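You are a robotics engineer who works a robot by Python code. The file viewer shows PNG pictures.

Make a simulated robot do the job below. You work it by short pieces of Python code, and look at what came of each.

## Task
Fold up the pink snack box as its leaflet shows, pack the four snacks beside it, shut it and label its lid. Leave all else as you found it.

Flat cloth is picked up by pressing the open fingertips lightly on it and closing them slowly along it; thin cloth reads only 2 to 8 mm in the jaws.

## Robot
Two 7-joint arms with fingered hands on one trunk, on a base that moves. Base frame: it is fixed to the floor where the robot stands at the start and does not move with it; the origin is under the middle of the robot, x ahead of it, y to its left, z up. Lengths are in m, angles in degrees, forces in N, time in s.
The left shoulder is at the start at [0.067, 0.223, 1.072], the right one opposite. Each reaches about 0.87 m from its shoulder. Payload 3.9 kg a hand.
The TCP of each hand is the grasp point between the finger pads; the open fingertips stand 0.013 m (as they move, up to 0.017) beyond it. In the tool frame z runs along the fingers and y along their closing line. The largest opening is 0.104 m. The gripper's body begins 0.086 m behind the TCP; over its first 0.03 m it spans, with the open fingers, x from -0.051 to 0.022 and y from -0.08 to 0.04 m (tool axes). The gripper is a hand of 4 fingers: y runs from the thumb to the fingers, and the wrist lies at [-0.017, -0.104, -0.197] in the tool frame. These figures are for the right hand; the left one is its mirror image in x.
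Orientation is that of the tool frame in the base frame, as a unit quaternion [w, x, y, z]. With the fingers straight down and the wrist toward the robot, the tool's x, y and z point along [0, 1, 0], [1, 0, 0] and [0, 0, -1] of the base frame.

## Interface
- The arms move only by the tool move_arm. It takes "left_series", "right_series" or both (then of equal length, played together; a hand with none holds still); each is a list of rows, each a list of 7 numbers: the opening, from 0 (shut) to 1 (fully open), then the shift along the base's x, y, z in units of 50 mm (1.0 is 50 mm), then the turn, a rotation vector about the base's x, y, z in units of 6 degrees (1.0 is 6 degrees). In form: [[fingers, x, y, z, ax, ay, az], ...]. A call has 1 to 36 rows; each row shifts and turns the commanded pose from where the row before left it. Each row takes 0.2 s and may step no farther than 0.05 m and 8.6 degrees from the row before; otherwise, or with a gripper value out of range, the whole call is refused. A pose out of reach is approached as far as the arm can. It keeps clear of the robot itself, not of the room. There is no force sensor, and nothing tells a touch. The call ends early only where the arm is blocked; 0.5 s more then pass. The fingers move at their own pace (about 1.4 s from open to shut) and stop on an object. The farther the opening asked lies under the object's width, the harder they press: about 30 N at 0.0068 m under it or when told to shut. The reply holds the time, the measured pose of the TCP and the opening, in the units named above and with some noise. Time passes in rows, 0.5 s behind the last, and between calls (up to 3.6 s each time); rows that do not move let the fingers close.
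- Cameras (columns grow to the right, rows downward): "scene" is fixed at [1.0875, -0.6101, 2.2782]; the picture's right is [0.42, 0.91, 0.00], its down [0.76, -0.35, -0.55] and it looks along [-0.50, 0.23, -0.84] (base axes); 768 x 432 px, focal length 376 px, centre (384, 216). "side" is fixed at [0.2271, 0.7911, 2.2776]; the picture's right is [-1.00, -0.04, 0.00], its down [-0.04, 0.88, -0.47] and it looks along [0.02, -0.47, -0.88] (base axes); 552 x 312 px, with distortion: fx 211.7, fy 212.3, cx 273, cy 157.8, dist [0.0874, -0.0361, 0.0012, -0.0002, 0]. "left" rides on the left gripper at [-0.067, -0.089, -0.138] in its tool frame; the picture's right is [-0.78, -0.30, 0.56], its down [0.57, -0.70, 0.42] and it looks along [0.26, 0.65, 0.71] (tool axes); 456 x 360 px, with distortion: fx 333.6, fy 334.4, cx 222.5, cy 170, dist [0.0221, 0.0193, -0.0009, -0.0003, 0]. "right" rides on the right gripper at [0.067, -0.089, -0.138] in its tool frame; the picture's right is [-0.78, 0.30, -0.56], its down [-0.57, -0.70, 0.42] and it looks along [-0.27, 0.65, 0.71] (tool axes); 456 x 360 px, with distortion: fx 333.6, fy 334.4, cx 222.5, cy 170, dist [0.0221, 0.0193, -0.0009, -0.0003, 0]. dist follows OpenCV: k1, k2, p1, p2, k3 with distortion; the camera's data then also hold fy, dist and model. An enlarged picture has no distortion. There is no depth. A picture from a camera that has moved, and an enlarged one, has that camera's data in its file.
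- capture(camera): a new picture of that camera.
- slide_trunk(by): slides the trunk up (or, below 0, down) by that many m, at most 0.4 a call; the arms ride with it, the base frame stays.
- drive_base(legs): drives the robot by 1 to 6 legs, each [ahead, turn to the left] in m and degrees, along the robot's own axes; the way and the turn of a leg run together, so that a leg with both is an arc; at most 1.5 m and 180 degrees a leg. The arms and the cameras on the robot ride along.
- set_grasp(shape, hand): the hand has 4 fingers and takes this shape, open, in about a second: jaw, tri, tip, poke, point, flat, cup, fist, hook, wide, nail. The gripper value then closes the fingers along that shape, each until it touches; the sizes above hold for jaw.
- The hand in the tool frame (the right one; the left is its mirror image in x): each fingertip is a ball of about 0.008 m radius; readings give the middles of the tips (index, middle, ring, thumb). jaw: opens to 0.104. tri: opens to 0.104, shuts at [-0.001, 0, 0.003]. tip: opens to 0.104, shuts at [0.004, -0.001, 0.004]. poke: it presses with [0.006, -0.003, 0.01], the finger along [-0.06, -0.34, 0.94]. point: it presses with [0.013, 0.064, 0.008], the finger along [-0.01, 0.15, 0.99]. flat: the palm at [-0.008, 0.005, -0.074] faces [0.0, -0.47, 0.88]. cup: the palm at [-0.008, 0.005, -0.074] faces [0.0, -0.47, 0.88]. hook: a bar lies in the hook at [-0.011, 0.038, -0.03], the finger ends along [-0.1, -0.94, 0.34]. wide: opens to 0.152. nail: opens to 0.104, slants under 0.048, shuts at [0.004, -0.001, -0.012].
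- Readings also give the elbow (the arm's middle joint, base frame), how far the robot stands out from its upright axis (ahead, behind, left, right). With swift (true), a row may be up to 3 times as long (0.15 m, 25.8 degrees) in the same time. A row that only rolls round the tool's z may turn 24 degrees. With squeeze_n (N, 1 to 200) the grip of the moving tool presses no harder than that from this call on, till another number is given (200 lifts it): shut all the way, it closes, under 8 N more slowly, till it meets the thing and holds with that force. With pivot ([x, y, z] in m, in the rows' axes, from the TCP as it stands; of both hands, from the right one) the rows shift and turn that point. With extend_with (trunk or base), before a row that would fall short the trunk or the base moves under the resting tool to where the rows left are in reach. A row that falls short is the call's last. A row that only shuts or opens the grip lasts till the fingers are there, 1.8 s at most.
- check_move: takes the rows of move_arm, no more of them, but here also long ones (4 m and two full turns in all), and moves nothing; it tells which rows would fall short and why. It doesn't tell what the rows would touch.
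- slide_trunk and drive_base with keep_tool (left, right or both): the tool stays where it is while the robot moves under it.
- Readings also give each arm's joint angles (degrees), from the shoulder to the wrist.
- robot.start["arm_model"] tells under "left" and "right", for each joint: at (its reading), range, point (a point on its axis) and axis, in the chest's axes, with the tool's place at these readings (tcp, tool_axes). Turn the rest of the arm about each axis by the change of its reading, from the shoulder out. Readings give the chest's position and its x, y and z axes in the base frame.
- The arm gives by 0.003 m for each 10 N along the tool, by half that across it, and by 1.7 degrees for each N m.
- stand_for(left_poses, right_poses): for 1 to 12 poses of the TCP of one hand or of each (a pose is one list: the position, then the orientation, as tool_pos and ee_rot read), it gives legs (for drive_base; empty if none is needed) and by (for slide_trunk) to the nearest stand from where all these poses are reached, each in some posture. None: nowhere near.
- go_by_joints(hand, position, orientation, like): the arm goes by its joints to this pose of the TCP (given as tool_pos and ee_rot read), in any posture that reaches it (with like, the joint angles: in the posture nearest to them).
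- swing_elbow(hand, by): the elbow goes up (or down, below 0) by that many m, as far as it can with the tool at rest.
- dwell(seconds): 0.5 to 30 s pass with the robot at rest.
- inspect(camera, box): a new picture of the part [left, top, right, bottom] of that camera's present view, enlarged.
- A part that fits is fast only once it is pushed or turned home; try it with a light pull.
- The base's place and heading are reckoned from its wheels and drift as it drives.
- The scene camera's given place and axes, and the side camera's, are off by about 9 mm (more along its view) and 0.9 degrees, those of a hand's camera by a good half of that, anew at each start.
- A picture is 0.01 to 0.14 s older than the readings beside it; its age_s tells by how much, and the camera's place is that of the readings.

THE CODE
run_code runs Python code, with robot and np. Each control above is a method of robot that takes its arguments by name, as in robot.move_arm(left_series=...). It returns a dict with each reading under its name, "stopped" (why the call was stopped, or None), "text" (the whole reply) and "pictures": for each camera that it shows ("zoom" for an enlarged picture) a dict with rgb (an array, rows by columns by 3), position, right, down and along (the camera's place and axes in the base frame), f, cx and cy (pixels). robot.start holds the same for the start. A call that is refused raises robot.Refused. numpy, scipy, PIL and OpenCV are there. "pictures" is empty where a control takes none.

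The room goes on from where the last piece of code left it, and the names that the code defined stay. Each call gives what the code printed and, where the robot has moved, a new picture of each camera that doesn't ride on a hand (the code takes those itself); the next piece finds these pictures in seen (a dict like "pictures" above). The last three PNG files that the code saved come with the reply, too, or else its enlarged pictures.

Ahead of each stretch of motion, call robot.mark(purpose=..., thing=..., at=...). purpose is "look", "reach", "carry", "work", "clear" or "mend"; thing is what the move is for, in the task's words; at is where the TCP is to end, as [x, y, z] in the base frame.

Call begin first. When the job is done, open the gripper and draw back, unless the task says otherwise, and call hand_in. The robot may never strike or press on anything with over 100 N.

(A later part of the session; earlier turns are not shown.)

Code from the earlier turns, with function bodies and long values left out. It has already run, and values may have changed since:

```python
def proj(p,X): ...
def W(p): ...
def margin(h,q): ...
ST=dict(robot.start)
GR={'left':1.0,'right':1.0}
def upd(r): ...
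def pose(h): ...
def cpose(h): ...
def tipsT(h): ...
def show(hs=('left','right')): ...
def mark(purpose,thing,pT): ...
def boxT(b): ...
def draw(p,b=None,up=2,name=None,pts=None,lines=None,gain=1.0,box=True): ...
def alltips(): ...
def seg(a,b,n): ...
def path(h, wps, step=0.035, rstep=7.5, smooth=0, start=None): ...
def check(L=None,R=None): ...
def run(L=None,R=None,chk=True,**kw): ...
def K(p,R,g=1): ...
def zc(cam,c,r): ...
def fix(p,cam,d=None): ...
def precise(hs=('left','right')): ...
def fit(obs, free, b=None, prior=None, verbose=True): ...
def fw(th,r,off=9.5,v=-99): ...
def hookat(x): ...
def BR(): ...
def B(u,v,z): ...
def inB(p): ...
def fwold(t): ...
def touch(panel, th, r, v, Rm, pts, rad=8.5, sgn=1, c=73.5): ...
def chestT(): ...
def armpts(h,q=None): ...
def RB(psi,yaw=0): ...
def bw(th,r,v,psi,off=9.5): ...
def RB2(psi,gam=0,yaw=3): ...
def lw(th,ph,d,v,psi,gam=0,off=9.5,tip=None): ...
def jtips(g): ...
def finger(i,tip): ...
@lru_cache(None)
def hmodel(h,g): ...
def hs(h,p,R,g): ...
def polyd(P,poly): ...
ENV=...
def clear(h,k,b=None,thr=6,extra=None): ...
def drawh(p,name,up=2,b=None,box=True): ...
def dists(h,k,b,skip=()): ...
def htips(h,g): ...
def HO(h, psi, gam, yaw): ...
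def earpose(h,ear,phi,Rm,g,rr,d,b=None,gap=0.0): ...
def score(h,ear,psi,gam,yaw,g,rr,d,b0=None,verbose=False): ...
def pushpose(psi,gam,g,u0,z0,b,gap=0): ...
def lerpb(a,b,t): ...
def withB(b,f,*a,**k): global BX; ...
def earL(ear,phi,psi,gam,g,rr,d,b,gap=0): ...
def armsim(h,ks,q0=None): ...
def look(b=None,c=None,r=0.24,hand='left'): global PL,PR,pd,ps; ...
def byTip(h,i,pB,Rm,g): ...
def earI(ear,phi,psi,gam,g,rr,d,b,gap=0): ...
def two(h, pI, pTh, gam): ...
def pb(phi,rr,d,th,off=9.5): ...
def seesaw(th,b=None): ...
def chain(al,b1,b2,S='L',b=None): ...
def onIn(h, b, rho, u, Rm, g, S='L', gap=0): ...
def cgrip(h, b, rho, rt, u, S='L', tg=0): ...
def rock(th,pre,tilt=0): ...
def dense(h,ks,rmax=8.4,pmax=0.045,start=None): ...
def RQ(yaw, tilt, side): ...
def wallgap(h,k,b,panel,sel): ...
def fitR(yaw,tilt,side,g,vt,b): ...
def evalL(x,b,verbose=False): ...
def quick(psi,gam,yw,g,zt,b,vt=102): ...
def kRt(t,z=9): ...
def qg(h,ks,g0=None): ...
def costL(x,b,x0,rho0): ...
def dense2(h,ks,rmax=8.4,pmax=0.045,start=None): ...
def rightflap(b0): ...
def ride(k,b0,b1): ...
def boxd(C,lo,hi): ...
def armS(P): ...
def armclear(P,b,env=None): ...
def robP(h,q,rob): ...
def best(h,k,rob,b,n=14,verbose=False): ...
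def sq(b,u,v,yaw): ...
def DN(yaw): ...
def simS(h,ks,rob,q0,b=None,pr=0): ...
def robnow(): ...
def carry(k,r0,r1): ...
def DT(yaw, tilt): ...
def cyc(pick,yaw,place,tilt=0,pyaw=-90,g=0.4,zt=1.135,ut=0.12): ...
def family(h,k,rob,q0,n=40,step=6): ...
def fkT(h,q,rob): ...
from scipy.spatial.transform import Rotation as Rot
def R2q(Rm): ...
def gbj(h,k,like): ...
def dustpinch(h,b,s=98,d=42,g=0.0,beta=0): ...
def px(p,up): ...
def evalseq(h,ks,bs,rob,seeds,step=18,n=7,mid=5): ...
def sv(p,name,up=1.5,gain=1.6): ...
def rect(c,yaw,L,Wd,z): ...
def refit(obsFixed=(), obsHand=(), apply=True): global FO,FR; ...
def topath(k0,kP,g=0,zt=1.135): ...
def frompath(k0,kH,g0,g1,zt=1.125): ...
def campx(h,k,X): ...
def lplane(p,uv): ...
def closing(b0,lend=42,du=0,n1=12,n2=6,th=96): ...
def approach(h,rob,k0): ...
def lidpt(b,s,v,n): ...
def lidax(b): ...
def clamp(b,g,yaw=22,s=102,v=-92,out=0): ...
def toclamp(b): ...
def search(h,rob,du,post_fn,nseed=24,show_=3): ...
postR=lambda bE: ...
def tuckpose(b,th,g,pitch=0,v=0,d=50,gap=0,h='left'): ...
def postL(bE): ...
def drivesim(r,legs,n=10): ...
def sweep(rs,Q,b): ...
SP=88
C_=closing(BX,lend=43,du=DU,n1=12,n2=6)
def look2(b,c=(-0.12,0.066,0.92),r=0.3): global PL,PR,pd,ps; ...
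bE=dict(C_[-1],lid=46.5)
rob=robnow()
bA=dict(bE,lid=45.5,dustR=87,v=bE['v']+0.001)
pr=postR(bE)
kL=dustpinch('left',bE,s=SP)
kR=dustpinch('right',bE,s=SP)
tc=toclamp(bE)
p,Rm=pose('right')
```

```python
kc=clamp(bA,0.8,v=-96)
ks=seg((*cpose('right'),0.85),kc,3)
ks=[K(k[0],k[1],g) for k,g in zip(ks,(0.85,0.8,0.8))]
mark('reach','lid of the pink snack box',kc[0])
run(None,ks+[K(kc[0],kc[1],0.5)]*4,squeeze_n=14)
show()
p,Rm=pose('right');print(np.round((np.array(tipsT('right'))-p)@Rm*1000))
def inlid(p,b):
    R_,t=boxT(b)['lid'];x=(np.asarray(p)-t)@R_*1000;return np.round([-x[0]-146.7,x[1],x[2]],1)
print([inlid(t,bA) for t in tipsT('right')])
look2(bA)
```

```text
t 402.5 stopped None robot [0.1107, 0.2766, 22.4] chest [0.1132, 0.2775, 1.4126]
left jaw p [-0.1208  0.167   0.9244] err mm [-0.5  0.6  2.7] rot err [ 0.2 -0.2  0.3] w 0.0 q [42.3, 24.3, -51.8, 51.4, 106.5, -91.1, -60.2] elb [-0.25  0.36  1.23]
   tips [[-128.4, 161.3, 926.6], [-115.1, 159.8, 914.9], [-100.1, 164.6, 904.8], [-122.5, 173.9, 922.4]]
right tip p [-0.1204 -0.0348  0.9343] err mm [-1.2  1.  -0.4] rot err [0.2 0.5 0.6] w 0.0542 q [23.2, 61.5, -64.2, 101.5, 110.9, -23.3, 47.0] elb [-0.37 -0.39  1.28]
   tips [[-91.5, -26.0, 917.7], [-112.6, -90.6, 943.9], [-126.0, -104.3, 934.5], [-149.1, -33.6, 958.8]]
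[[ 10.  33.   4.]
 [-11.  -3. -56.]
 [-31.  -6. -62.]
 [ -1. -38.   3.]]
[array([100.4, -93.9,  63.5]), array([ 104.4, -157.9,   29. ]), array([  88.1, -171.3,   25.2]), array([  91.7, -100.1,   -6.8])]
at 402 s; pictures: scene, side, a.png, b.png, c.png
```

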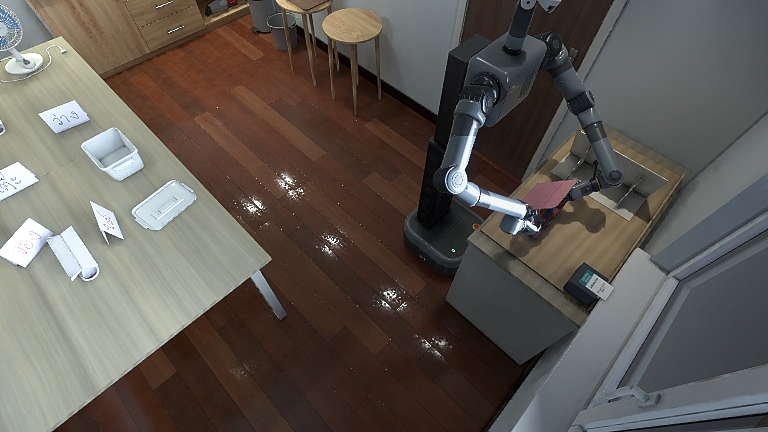

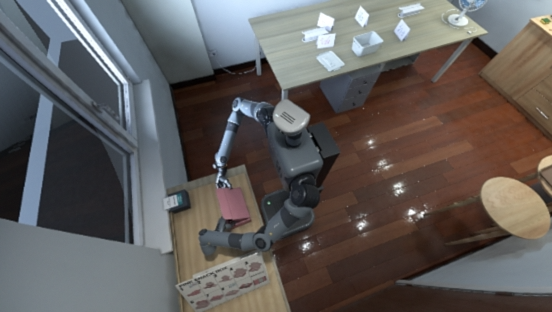

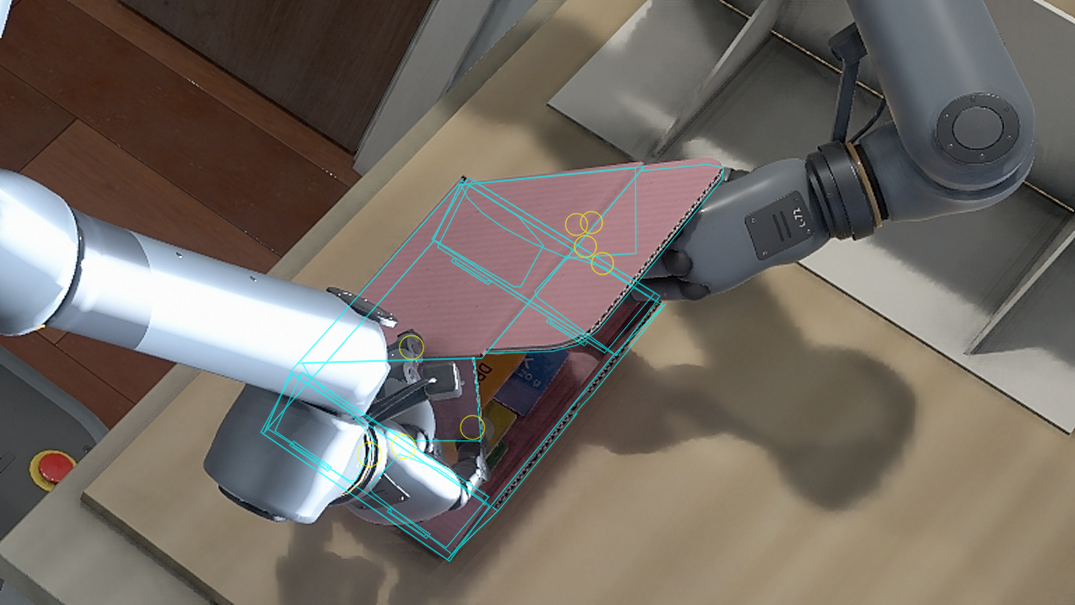

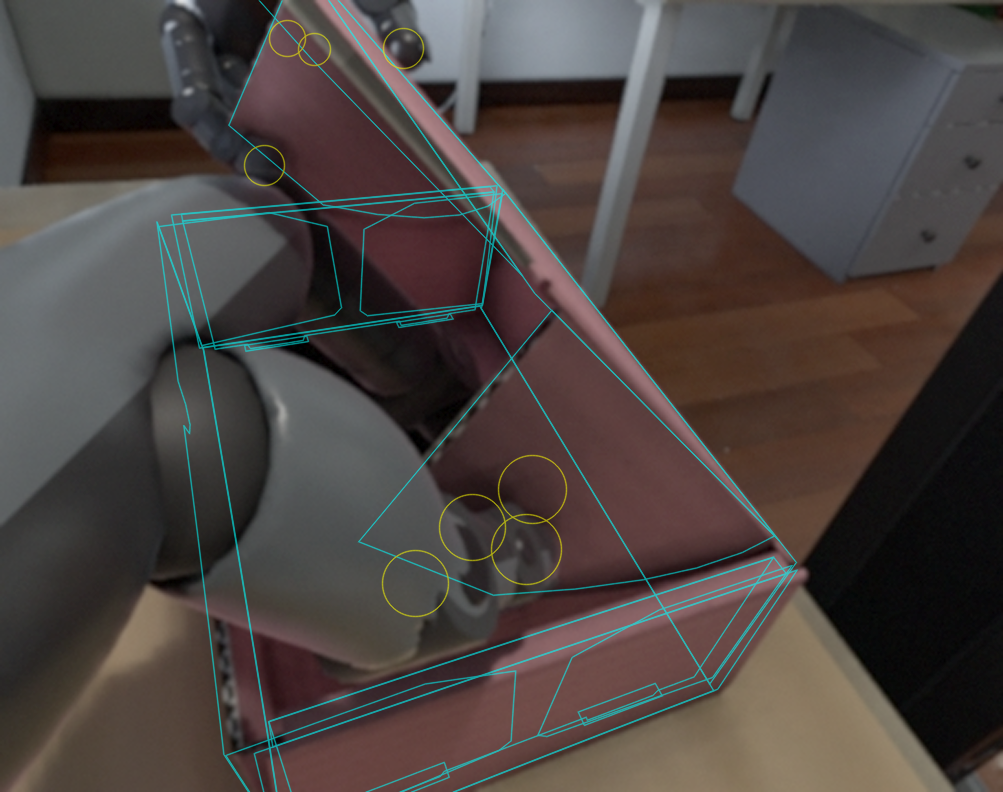

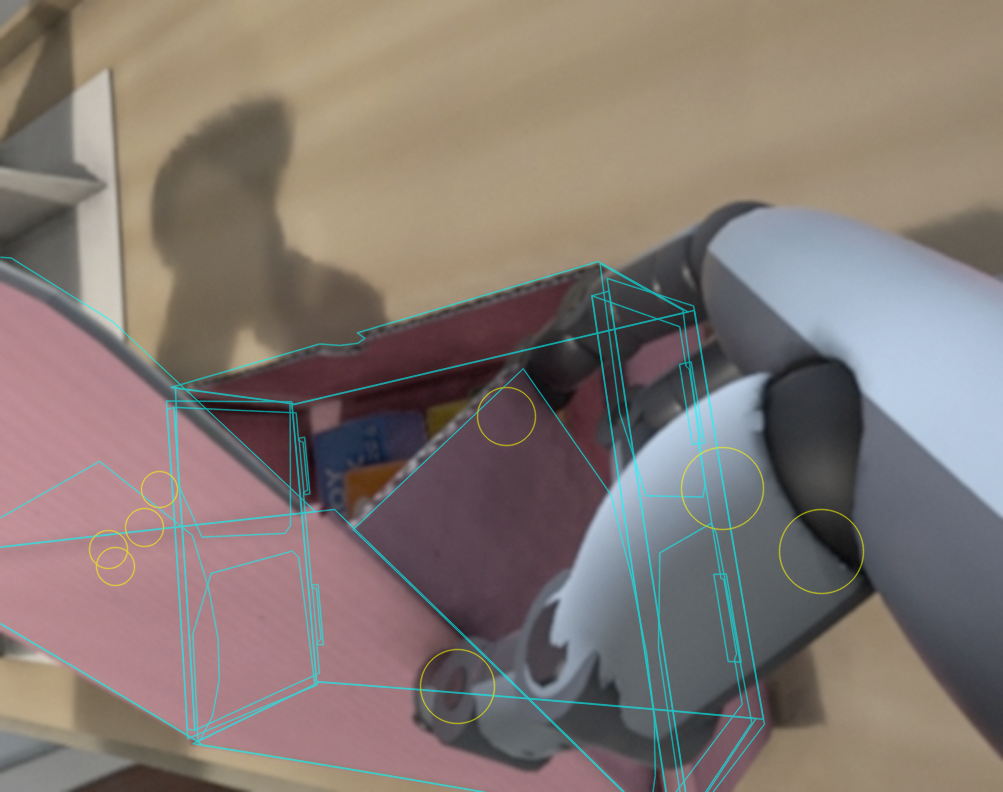

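```python
mark('work','lid of the pink snack box',kc[0])
run(None,[K(kc[0],kc[1],0.36)]*3,squeeze_n=12)
show()
p,Rm=pose('right');print(np.round((np.array(tipsT('right'))-p)@Rm*1000))
print([inlid(t,bA) for t in tipsT('right')])
look2(bA)
```

```text
t 403.2 stopped None robot [0.1107, 0.2766, 22.4] chest [0.1131, 0.2775, 1.4126]
left jaw p [-0.1208  0.1671  0.9244] err mm [-0.4  0.7  2.7] rot err [ 0.3 -0.2  0.3] w 0.0 q [42.3, 24.3, -51.8, 51.4, 106.5, -91.1, -60.2] elb [-0.25  0.36  1.23]
   tips [[-128.3, 161.4, 926.6], [-115.1, 159.9, 914.9], [-100.1, 164.7, 904.8], [-122.4, 174.0, 922.5]]
right tip p [-0.1207 -0.0348  0.9343] err mm [-1.5  1.  -0.4] rot err [0.3 0.6 0.6] w 0.0536 q [23.2, 61.5, -64.2, 101.6, 110.8, -23.2, 47.0] elb [-0.37 -0.39  1.28]
   tips [[-91.7, -26.0, 917.7], [-112.0, -91.6, 943.4], [-124.3, -105.5, 934.4], [-149.8, -33.0, 959.9]]
[[ 10.  33.   4.]
 [-11.  -2. -57.]
 [-30.  -5. -64.]
 [  0. -39.   3.]]
[array([100.2, -93.9,  63.4]), array([ 104.4, -158.9,   29.8]), array([  89.2, -172.5,   26.6]), array([ 92.1, -99.4,  -8.1])]
at 403 s; pictures: scene, side, a.png, b.png, c.png
```

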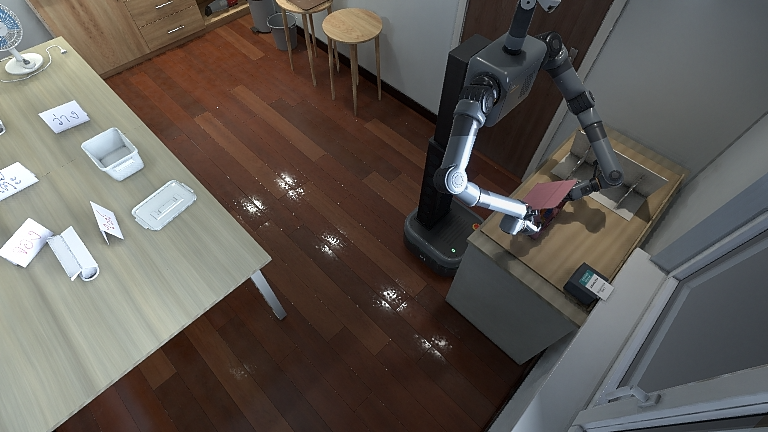

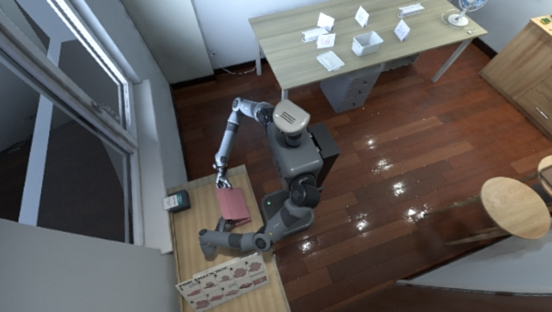

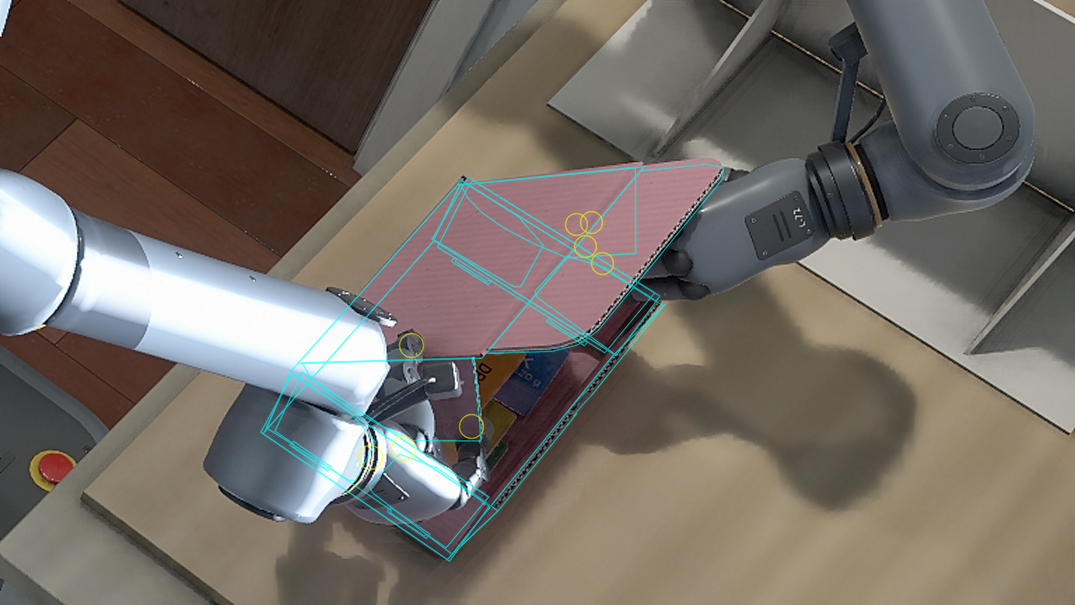

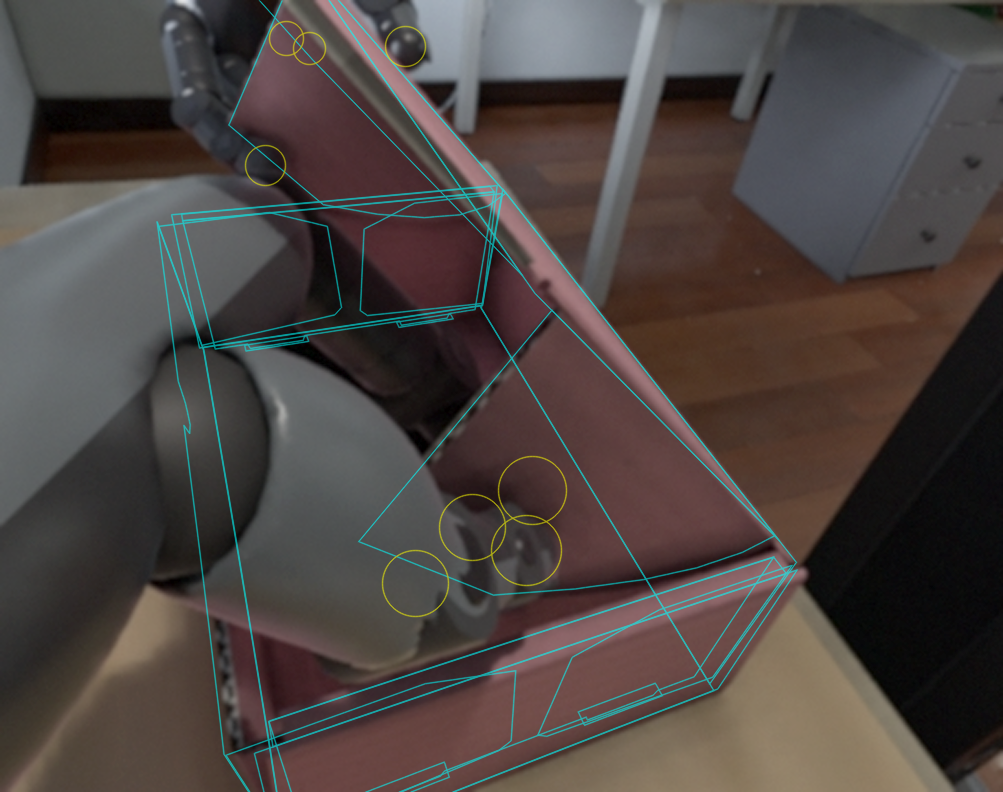

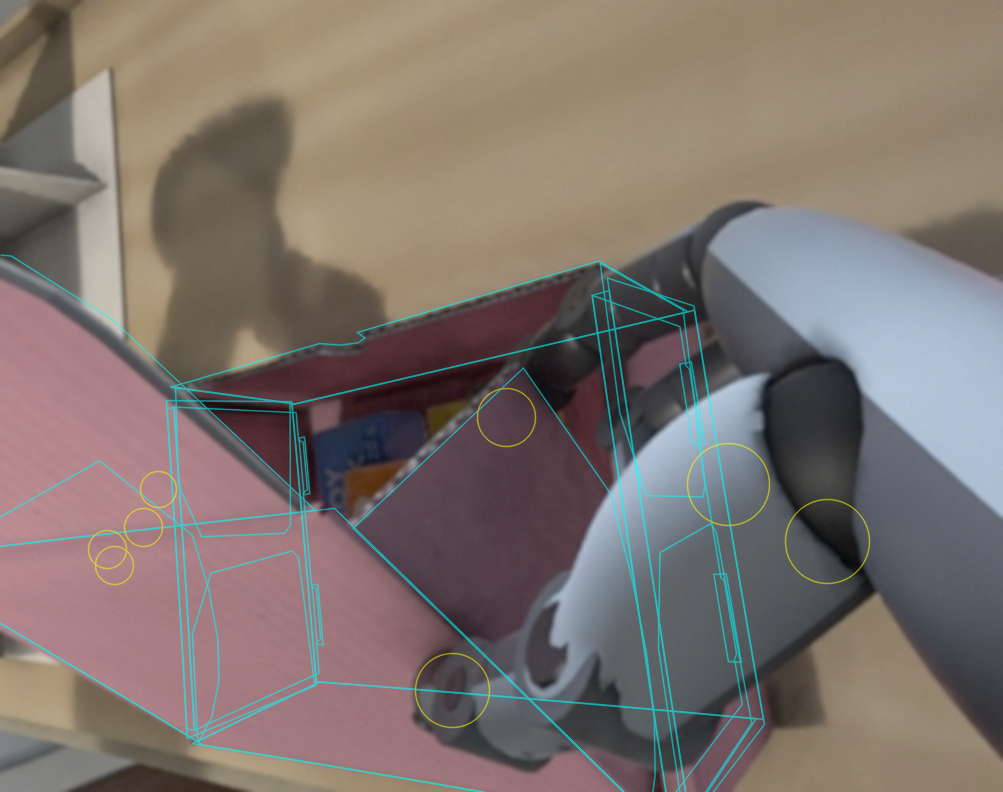

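```python
from scipy.optimize import brentq
bA=dict(bA,dustL=87)
GT=0.88;VT=-15
def thumbn(b,th,g,pitch,d):
    k=tuckpose(b,th,g,pitch,VT,d);t=k[0]+k[1]@htips('left',g)[3];return inlid(t,b)
def wedge(b,th,g,d,intf=0.5):
    p=brentq(lambda p:thumbn(b,th,g,p,d)[2]+9.3-intf,-40,40,xtol=0.01);return p,tuckpose(b,th,g,p,VT,d)
for g in(0.7,0.8,0.88,1.0):
    p,k=wedge(bA,103,g,48);print(g,round(p,1),thumbn(bA,103,g,p,48),clear('left',k,dict(bA,tuck=103),thr=8))
PT,_=wedge(bA,103,GT,48)
TH=[0,15,30,45,60,75,90,103]
def dd(t): return 58-10*t/103
FOLD=[tuckpose(bA,t,GT,PT*t/103,VT,dd(t)) for t in TH]
kRc=(*cpose('right'),0.55)
sh,vh,nh=lidax(bA)
k0=dustpinch('left',bE,s=SP,g=0.3);k1=dustpinch('left',bE,s=148,d=46,g=0.3)
k4=tuckpose(bA,0,GT,0,VT,58,gap=22)
def slerpR(Ra,Rb_,t): return Rot.from_rotvec(t*Rot.from_matrix(Rb_@Ra.T).as_rotvec()).as_matrix()@Ra
k2=K(k1[0]+0.062*vh-0.01*nh,slerpR(k1[1],k4[1],0.1),0.3)
k3=K(k1[0]+0.055*vh-0.095*nh+0.02*sh,slerpR(k1[1],k4[1],0.5),0.45)
PLp=path('left',[k1,k2,k3,k4],start=k0,step=0.04,rstep=8,smooth=1)
simS('left',PLp+FOLD,rob,ST['left_joint angles'],[bA]*len(PLp)+[dict(bA,tuck=t) for t in TH],pr=2)
for i,k in enumerate(PLp): print(i,np.round(inB(k[0])+[30,0,0]),round(k[2],2),clear('left',k,bA,thr=6,extra=kRc))
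for t,k in zip(TH,FOLD): print(t,np.round(inB(k[0])+[30,0,0]),clear('left',k,dict(bA,tuck=t),thr=6,extra=kRc),clear('right',kRc,dict(bA,tuck=t),thr=3))
```

```text
0.7 -8.1 [ 75.1 -14.8  -8.8] ['lid/thumbtip -0', 'tuck/idxtip 0']
0.8 -12.9 [ 62.1 -14.5  -8.8] ['lid/thumbtip -0', 'tuck/idxtip -0']
0.88 -16.0 [ 52.2 -14.3  -8.8] ['lid/thumbtip -0', 'tuck/idxtip -0']
1.0 -19.6 [ 37.9 -13.9  -8.8] ['lid/idx0 -2', 'tuck/idx0 -2']
0 [-0.1   0.17  0.94] [ 46  23 -51  47 107 -94 -61] e0.000 m21 57 leaf/fore [-0.24  0.35  1.24]
2 [-0.08  0.2   0.97] [ 45  30 -49  55 108 -92 -56] e0.000 m22 26 leaf/fore [-0.25  0.39  1.25]
4 [-0.09  0.23  0.98] [ 36  45 -47  78 108 -81 -43] e0.000 m33 13 leaf/fore [-0.3   0.46  1.25]
6 [-0.11  0.22  1.01] [ 28  57 -45 100 103 -66 -26] e0.000 m44 50 leaf/fore [-0.34  0.51  1.27]
8 [-0.13  0.22  1.03] [ 22  67 -45 118  91 -53  -5] e0.000 m26 90 leaf/fore [-0.38  0.54  1.3 ]
10 [-0.14  0.2   1.04] [ 19  70 -48 130  63 -48  25] e0.000 m13 127 leaf/fore [-0.39  0.55  1.31]
12 [-0.14  0.15  1.05] [ 17  59 -54 135  31 -60  52] e0.000 m9 145 leaf/fore [-0.39  0.52  1.26]
14 [-0.14  0.1   1.06] [ 20  44 -63 133   8 -79  68] e0.000 m10 132 leaf/fore [-0.37  0.47  1.21]
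16 [-0.15  0.05  1.06] [ 24  27 -71 124  -5 -98  80] e0.000 m16 100 leaf/elbow [-0.34  0.39  1.17]
18 [-0.12  0.05  1.03] [ 25  28 -72 118  -7 -91  82] e0.000 m23 100 leaf/elbow [-0.34  0.39  1.17]
20 [-0.11  0.05  1.  ] [ 24  28 -75 112 -14 -85  86] e0.000 m30 103 leaf/elbow [-0.34  0.4   1.17]
22 [-0.11  0.05  0.97] [ 23  28 -79 107 -22 -80  92] e0.000 m34 108 leaf/fore [-0.35  0.4   1.17]
24 [-0.13  0.05  0.95] [ 21  28 -83 102 -31 -79  98] e0.000 m36 114 leaf/fore [-0.37  0.4   1.16]
0 [ 36. 101. 129.] 0.3 []
1 [ 51. 108. 145.] 0.3 []
2 [ 54. 131. 152.] 0.3 []
3 [ 49. 154. 158.] 0.3 ['LEAF/wrist 5']
4 [ 42. 161. 168.] 0.32 []
5 [ 34. 160. 180.] 0.35 []
6 [ 26. 159. 192.] 0.38 []
7 [ 18. 158. 204.] 0.4 []
8 [  9. 157. 216.] 0.43 []
9 [  3. 150. 226.] 0.45 []
10 [ -1. 131. 231.] 0.51 []
11 [ -4. 107. 233.] 0.57 []
12 [ -7.  83. 236.] 0.63 ['tuck/ringtip 5']
13 [ -9.  59. 239.] 0.7 []
14 [-12.  35. 242.] 0.76 []
15 [-14.  11. 244.] 0.82 []
16 [-17. -13. 247.] 0.88 []
0 [ -1. -13. 232.] ['tuck/midtip -1'] ['lid/thumbtip -4', 'efR/ringtip 0', 'sideR/ringtip -8', 'topR/ringtip -8', 'inR/ringtip -4', 'dustR/midtip -3']
15 [  9. -13. 219.] ['tuck/midtip -1'] ['lid/thumbtip -4', 'efR/ringtip 0', 'sideR/ringtip -8', 'topR/ringtip -8', 'inR/ringtip -4', 'dustR/midtip -3']
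30 [ 16. -13. 204.] ['tuck/midtip -1'] ['lid/thumbtip -4', 'efR/ringtip 0', 'sideR/ringtip -8', 'topR/ringtip -8', 'inR/ringtip -4', 'dustR/midtip -3']
45 [ 20. -13. 188.] ['tuck/midtip -0'] ['lid/thumbtip -4', 'efR/ringtip 0', 'sideR/ringtip -8', 'topR/ringtip -8', 'inR/ringtip -4', 'dustR/midtip -3']
60 [ 20. -13. 172.] ['tuck/midtip -0'] ['lid/thumbtip -4', 'efR/ringtip 0', 'sideR/ringtip -8', 'topR/ringtip -8', 'inR/ringtip -4', 'dustR/midtip -3']
75 [ 16. -13. 157.] ['tuck/midtip 0'] ['lid/thumbtip -4', 'efR/ringtip 0', 'sideR/ringtip -8', 'topR/ringtip -8', 'inR/ringtip -4', 'dustR/midtip -3']
90 [ 10. -13. 144.] ['lid/thumbtip 3', 'tuck/idxtip 0'] ['lid/thumbtip -4', 'efR/ringtip 0', 'sideR/ringtip -8', 'topR/ringtip -8', 'inR/ringtip -4', 'dustR/midtip -3']
103 [  3. -13. 134.] ['lid/thumbtip -0', 'tuck/idxtip -0'] ['lid/thumbtip -4', 'efR/ringtip 0', 'sideR/ringtip -8', 'topR/ringtip -8', 'inR/ringtip -4', 'dustR/midtip -3']
at 403 s; pictures: none, as the robot has not moved
```

```python
GT=0.82
PT,_=wedge(bA,103,GT,48);print(PT)
FOLD=[tuckpose(bA,t,GT,PT*t/103,VT,dd(t)) for t in TH]
k4=tuckpose(bA,0,GT,0,VT,58,gap=20)
k1=dustpinch('left',bE,s=146,d=46,g=0.3)
k2=K(k1[0]+0.042*vh-0.008*nh,slerpR(k1[1],k4[1],0.17),0.3)
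k3=K(k1[0]+0.047*vh-0.095*nh+0.012*sh,slerpR(k1[1],k4[1],0.58),0.4)
k35=K(k4[0]+0.07*vh-0.008*nh,slerpR(k1[1],k4[1],0.88),0.7)
PLp=path('left',[k1,k2,k3,k35,k4],start=k0,step=0.04,rstep=8.2,smooth=1)
o=simS('left',PLp+FOLD,rob,ST['left_joint angles'],[bA]*len(PLp)+[dict(bA,tuck=t) for t in TH],pr=1)
PRa=robP('right',ST['right_joint angles'],rob)
def segd(P,a,b):
    t=np.clip((P-a)@(b-a)/((b-a)@(b-a)),0,1);return np.linalg.norm(P-a-t[:,None]*(b-a),axis=1)
for i,k in enumerate(PLp+FOLD):
    C,r,N=hs('left',*k);d=segd(C,PRa[3],PRa[5])-r-0.05
    print(i,np.round(inB(k[0])+[30,0,0]),round(k[2],2),clear('left',k,bA,thr=9,extra=kRc) if i<len(PLp) else '',int(d.min()*1000))
```

```text
-13.738389556271398
0 [-0.1   0.17  0.94] [ 46  23 -51  47 107 -94 -61] e0.000 m21 57 leaf/fore [-0.24  0.35  1.24]
1 [-0.08  0.17  0.96] [ 49  22 -50  43 107 -96 -62] e0.000 m19 56 leaf/fore [-0.23  0.34  1.25]
2 [-0.08  0.18  0.96] [ 45  29 -50  55 108 -91 -54] e0.000 m24 40 leaf/fore [-0.25  0.38  1.25]
3 [-0.08  0.19  0.96] [ 41  35 -49  65 107 -85 -49] e0.000 m29 24 leaf/fore [-0.27  0.42  1.25]
4 [-0.09  0.21  0.97] [ 37  41 -48  75 106 -80 -43] e0.000 m35 19 leaf/fore [-0.29  0.44  1.25]
5 [-0.09  0.21  0.98] [ 33  47 -47  86 104 -72 -35] e0.000 m42 26 leaf/fore [-0.31  0.47  1.25]
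6 [-0.1   0.21  0.99] [ 29  53 -47  97 100 -65 -25] e0.000 m46 42 leaf/fore [-0.33  0.5   1.26]
7 [-0.11  0.21  1.  ] [ 26  59 -47 107  95 -58 -15] e0.000 m37 59 leaf/fore [-0.35  0.52  1.28]
8 [-0.12  0.21  1.01] [ 23  64 -47 116  87 -52  -4] e0.000 m28 77 leaf/fore [-0.37  0.54  1.29]
9 [-0.13  0.21  1.02] [ 20  69 -48 124  76 -47   9] e0.000 m20 96 leaf/fore [-0.39  0.55  1.31]
10 [-0.14  0.21  1.03] [ 17  71 -48 130  62 -46  24] e0.000 m14 115 leaf/fore [-0.4   0.55  1.31]
11 [-0.14  0.19  1.04] [ 14  68 -49 134  45 -50  40] e0.000 m9 134 leaf/fore [-0.41  0.55  1.3 ]
12 [-0.15  0.17  1.05] [ 13  62 -51 137  30 -59  52] e0.000 m7 149 leaf/fore [-0.41  0.53  1.27]
13 [-0.15  0.14  1.06] [ 14  55 -56 138  17 -70  62] e0.000 m6 153 leaf/fore [-0.4   0.51  1.24]
14 [-0.15  0.12  1.06] [ 17  46 -61 136   7 -81  69] e0.000 m7 141 leaf/fore [-0.38  0.48  1.21]
15 [-0.15  0.09  1.06] [ 21  37 -66 131   0 -90  74] e0.000 m12 125 leaf/elbow [-0.36  0.44  1.19]
16 [-0.14  0.05  1.06] [ 24  27 -71 124  -5 -98  80] e0.000 m17 100 leaf/elbow [-0.34  0.39  1.17]
17 [-0.13  0.05  1.05] [ 25  27 -70 120  -5 -94  80] e0.000 m20 99 leaf/elbow [-0.34  0.39  1.17]
18 [-0.12  0.05  1.03] [ 25  27 -71 118  -7 -91  81] e0.000 m23 100 leaf/elbow [-0.34  0.39  1.17]
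19 [-0.11  0.05  1.02] [ 25  28 -72 115 -10 -88  82] e0.000 m27 101 leaf/elbow [-0.34  0.39  1.17]
20 [-0.11  0.05  1.  ] [ 24  28 -74 112 -13 -85  85] e0.000 m30 103 leaf/elbow [-0.35  0.39  1.17]
21 [-0.11  0.05  0.99] [ 23  28 -76 110 -16 -82  87] e0.000 m32 105 leaf/elbow [-0.35  0.39  1.17]
22 [-0.11  0.05  0.97] [ 22  28 -78 107 -20 -80  90] e0.000 m34 108 leaf/fore [-0.35  0.39  1.17]
23 [-0.12  0.05  0.96] [ 21  28 -80 105 -24 -79  93] e0.000 m35 110 leaf/fore [-0.36  0.39  1.17]
24 [-0.13  0.05  0.95] [ 20  28 -81 103 -28 -78  95] e0.000 m36 114 leaf/fore [-0.37  0.39  1.16]
0 [ 35. 101. 128.] 0.3 ['dustL/thumbtip 7'] 304
1 [ 51. 104. 143.] 0.3 [] 308
2 [ 54. 114. 149.] 0.3 [] 320
3 [ 52. 128. 151.] 0.3 ['dustL/idxtip 8'] 333
4 [ 49. 139. 155.] 0.3 ['dustL/idxtip 9'] 343
5 [ 41. 143. 164.] 0.32 ['tuck/idx0 7'] 345
6 [ 32. 144. 175.] 0.33 ['lid/idxtip 9', 'tuck/idx1 -1'] 345
7 [ 22. 145. 187.] 0.35 ['lid/idxtip 5', 'tuck/idx1 -3'] 344
8 [ 13. 146. 198.] 0.37 ['tuck/idx2 5'] 345
9 [  4. 147. 209.] 0.38 [] 346
10 [ -4. 142. 220.] 0.4 [] 343
11 [ -9. 125. 228.] 0.48 [] 328
12 [-12. 102. 236.] 0.55 [] 308
13 [-15.  80. 244.] 0.62 [] 289
14 [-17.  54. 249.] 0.7 [] 268
15 [-15.  22. 249.] 0.76 [] 242
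16 [-12. -13. 246.] 0.82 [] 196
17 [  2. -13. 232.] 0.82  187
18 [ 13. -13. 220.] 0.82  179
19 [ 20. -13. 205.] 0.82  171
20 [ 23. -13. 190.] 0.82  164
21 [ 23. -13. 174.] 0.82  158
22 [ 19. -13. 159.] 0.82  155
23 [ 13. -13. 146.] 0.82  155
24 [  5. -13. 137.] 0.82  158
at 403 s; pictures: none, as the robot has not moved
```

```python
k2=K(k1[0]+0.044*vh-0.008*nh,slerpR(k1[1],k4[1],0.17),0.3)
k25=K(k1[0]+0.068*vh-0.05*nh+0.003*sh,slerpR(k1[1],k4[1],0.41),0.3)
k3=K(k1[0]+0.055*vh-0.095*nh+0.010*sh,slerpR(k1[1],k4[1],0.62),0.36)
PLp=path('left',[k1,k2,k25,k3,k35,k4],start=k0,step=0.04,rstep=8.4,smooth=1)
o=simS('left',PLp,rob,ST['left_joint angles'],bA,pr=0)
for i,k in enumerate(PLp):
    print(i,np.round(inB(k[0])+[30,0,0]),round(k[2],2),clear('left',k,bA,thr=10,extra=kRc),int(o[i][2][0]*1000),int(margin('left',o[i][0])))
LP=[k0,k0]+qg('left',PLp,0.3)
check(LP)
```

```text
0 [ 35. 101. 128.] 0.3 ['dustL/thumbtip 7'] 57 21
1 [ 51. 104. 143.] 0.3 [] 56 19
2 [ 54. 115. 149.] 0.3 [] 39 24
3 [ 52. 130. 151.] 0.3 ['dustL/idxtip 8'] 23 29
4 [ 49. 143. 155.] 0.3 ['LEAF/wrist 13'] 16 35
5 [ 41. 152. 163.] 0.3 [] 21 43
6 [ 31. 160. 173.] 0.3 [] 36 45
7 [ 22. 165. 184.] 0.3 [] 54 34
8 [ 12. 164. 195.] 0.32 [] 73 26
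9 [  3. 160. 207.] 0.34 [] 94 18
10 [ -5. 150. 218.] 0.36 [] 115 12
11 [-10. 131. 227.] 0.44 [] 134 8
12 [-13. 106. 235.] 0.53 [] 149 6
13 [-16.  82. 243.] 0.62 [] 153 6
14 [-17.  54. 249.] 0.7 [] 141 7
15 [-15.  22. 249.] 0.76 [] 125 12
16 [-12. -13. 246.] 0.82 [] 101 17
every row is in reach
at 403 s; pictures: scene, side
```

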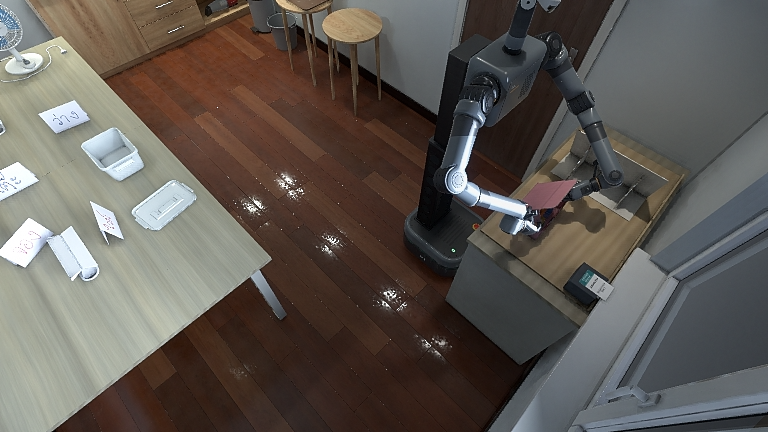

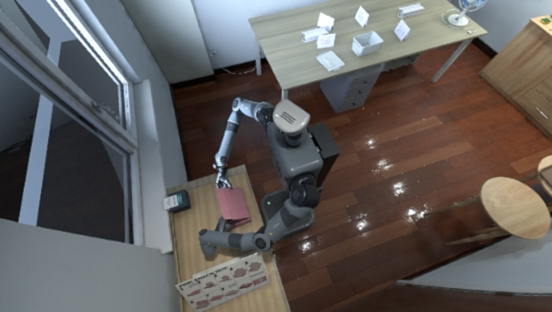

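```python
print(ENV)
for i,k in enumerate(PLp[:8]):
    P=robP('left',o[i][0],rob);print(i,np.round(P[5],3),np.round(P[3],2),int(1000*np.hypot(P[5][1]-0.385,max(0,P[5][2]-1.078))))
pd=zc('side',(0.02,0.33,1.08),0.25)
C,r,N=hs('left',*pose('left'),0.0)
from PIL import Image,ImageDraw
im=Image.fromarray(pd['rgb']).resize((pd['rgb'].shape[1]*2,pd['rgb'].shape[0]*2));dr=ImageDraw.Draw(im)
for c,rr,n in zip(C,r,N):
    if n in('wrist','cam'):
        x=np.array(proj(pd,W(c))).ravel()[:2]*2;R_=rr/np.linalg.norm(W(c)-np.array(pd['position']))*pd['f']*2;dr.ellipse([x[0]-R_,x[1]-R_,x[0]+R_,x[1]+R_],outline=(255,255,0))
a=np.array(proj(pd,W([-0.217,0.385,1.078]))).ravel()[:2]*2;b=np.array(proj(pd,W([0.208,0.385,1.078]))).ravel()[:2]*2;dr.line([*a,*b],fill=(255,0,0))
im.save('a.png')
```

```text
{'board': ([-0.263, -0.177, 0.79], [0.27, 0.8, 0.8125]), 'cab': ([-0.28, -0.25, 0], [0.295, 0.88, 0.8005]), 'printer': ([0.149, -0.165, 0.8], [0.268, -0.044, 0.886]), 'sill': ([0.281, -1.5, 0.835], [0.6, 0.19, 0.865]), 'rail': ([0.266, -0.177, 0.8], [0.28, 0.8, 0.845]), 'leaf': ([-0.217, 0.385, 0.8], [0.208, 0.47, 1.078]), 'rib1': ([-0.14, 0.357, 0.8], [-0.125, 0.4, 0.88]), 'rib2': ([0.115, 0.357, 0.8], [0.13, 0.4, 0.88]), 'rib1b': ([-0.14, 0.375, 0.8], [-0.125, 0.4, 0.97]), 'rib2b': ([0.115, 0.375, 0.8], [0.13, 0.4, 0.97]), 'wall': ([-1.5, 0.885, 0], [0.6, 1.0, 2.5]), 'wall2': ([0.33, 0.13, 0], [0.6, 0.9, 2.5])}
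0 [0.054 0.273 1.065] [-0.24  0.35  1.24] 112
1 [0.069 0.277 1.08 ] [-0.23  0.34  1.25] 108
2 [0.059 0.296 1.095] [-0.25  0.38  1.25] 90
3 [0.042 0.318 1.105] [-0.27  0.42  1.25] 72
4 [0.022 0.336 1.117] [-0.29  0.45  1.25] 63
5 [-0.01   0.349  1.136] [-0.31  0.48  1.26] 68
6 [-0.043  0.358  1.157] [-0.34  0.51  1.27] 83
7 [-0.077  0.36   1.176] [-0.37  0.53  1.29] 101
at 403 s; pictures: a.png
```

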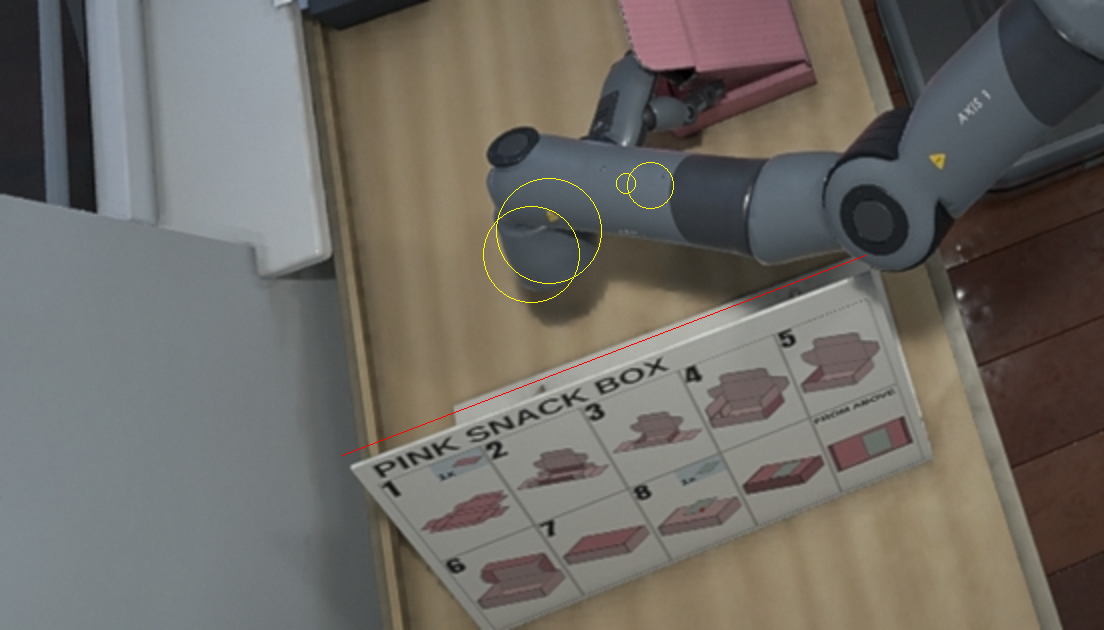

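```python
mark('reach','tuck flap of the pink snack box',k4[0])
ok=run(LP,None,squeeze_n=200)
show()
look2(bA)
```

```text
t 409.4 stopped None robot [0.1107, 0.2766, 22.4] chest [0.113, 0.277, 1.4131]
left jaw p [-0.1429  0.0531  1.0608] err mm [0.6 1.3 1.5] rot err [-0.  -0.2 -0. ] w 0.084 q [23.6, 26.9, -69.9, 123.8, -5.8, -97.5, 78.7] elb [-0.35  0.39  1.17]
   tips [[-92.4, 43.5, 1057.3], [-92.5, 64.9, 1057.0], [-93.8, 87.7, 1059.7], [-193.9, 51.7, 1058.2]]
right tip p [-0.1208 -0.0359  0.9349] err mm [-1.6 -0.1  0.2] rot err [0.1 0.4 0.5] w 0.0528 q [23.1, 61.5, -64.2, 101.5, 110.8, -23.1, 47.0] elb [-0.37 -0.39  1.28]
   tips [[-92.9, -27.3, 919.4], [-112.2, -92.7, 944.3], [-124.5, -106.6, 935.2], [-150.0, -34.0, 960.4]]
at 409 s; pictures: scene, side, a.png, b.png, c.png
```

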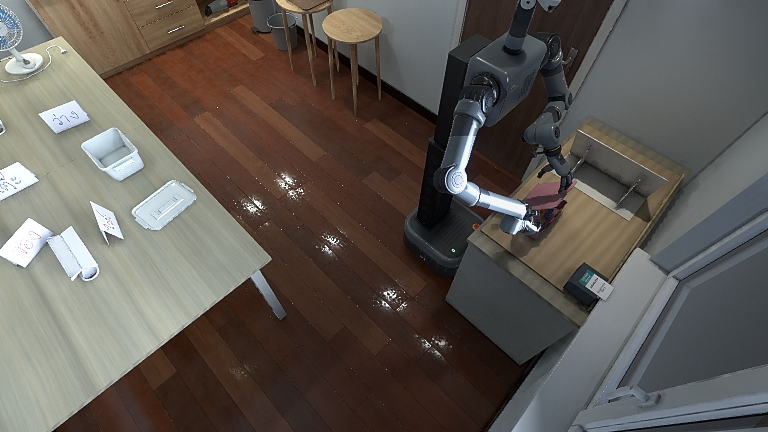

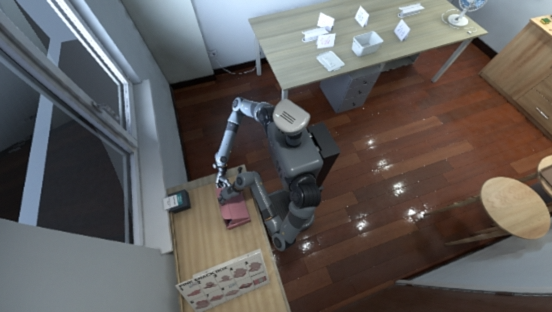

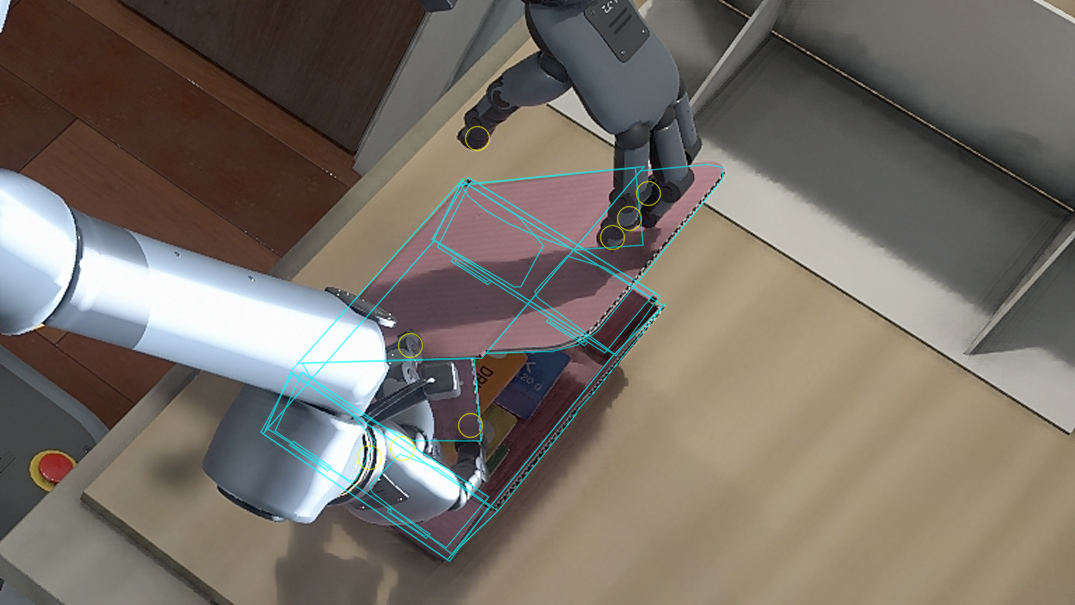

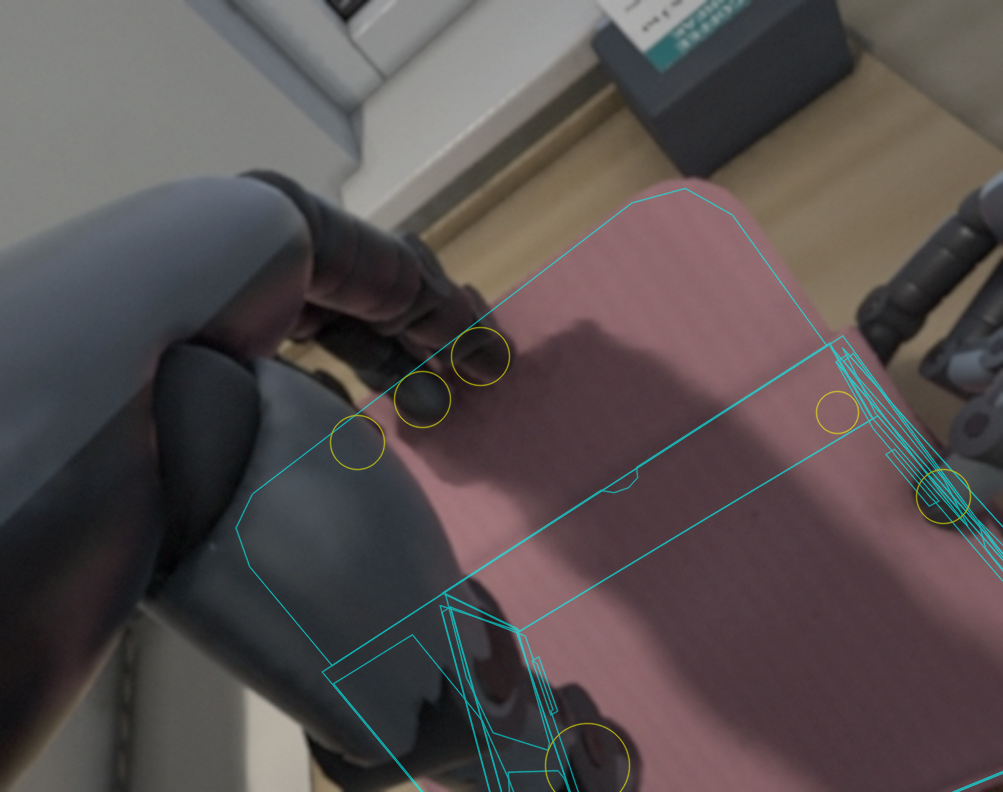

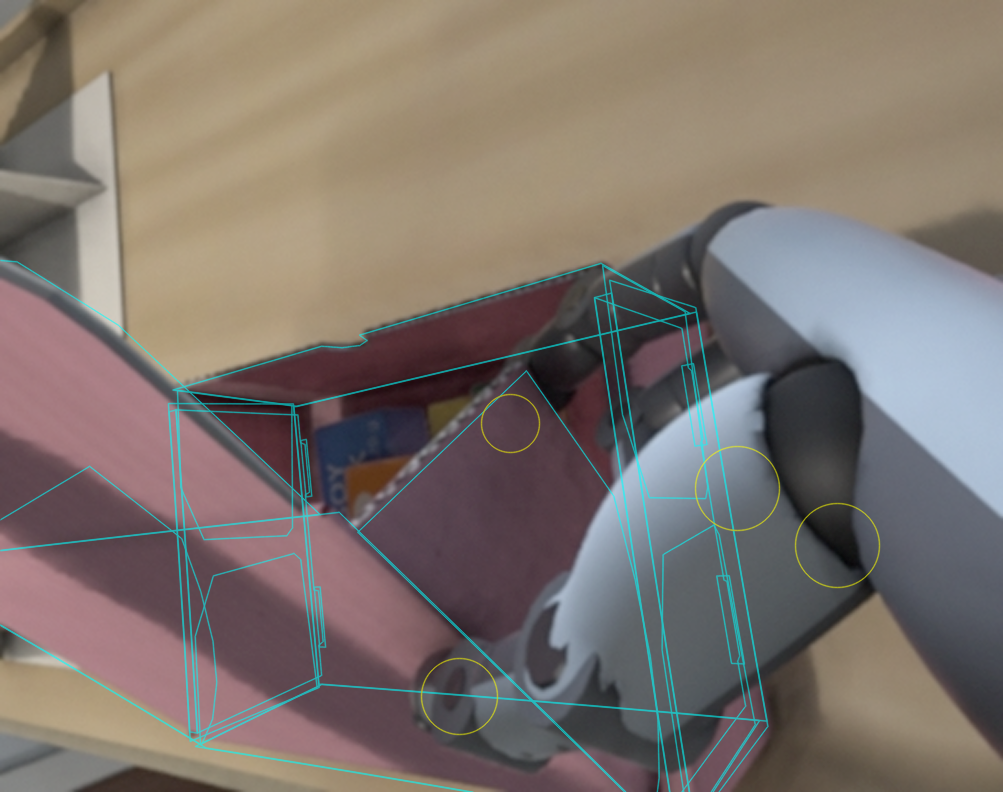

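```python
mark('work','tuck flap of the pink snack box',FOLD[-1][0])
ok=run(FOLD[:6],None)
show()
look2(dict(bA,tuck=75))
draw(pd,dict(bA,tuck=75),name='b.png',up=2,gain=1.3,pts=alltips())
```

```text
t 411.1 stopped None robot [0.1107, 0.2766, 22.4] chest [0.1132, 0.277, 1.4127]
left jaw p [-0.1092  0.0524  0.9776] err mm [ 2.5 -0.2  4.8] rot err [ 0.1 -0.7 -0.3] w 0.0843 q [22.4, 28.1, -77.3, 107.5, -20.7, -80.2, 89.1] elb [-0.36  0.4   1.16]
   tips [[-57.8, 42.7, 983.0], [-57.2, 63.7, 983.6], [-60.6, 86.7, 985.7], [-158.9, 51.3, 965.7]]
right tip p [-0.1197 -0.0353  0.9345] err mm [-0.5  0.5 -0.2] rot err [0.1 0.7 0.4] w 0.0527 q [23.3, 61.5, -64.5, 101.5, 110.7, -23.0, 47.4] elb [-0.37 -0.39  1.28]
   tips [[-90.9, -26.9, 917.2], [-111.2, -92.1, 943.8], [-123.5, -106.0, 934.8], [-147.9, -33.6, 959.1]]
at 411 s; pictures: scene, side, a.png, c.png, b.png
```

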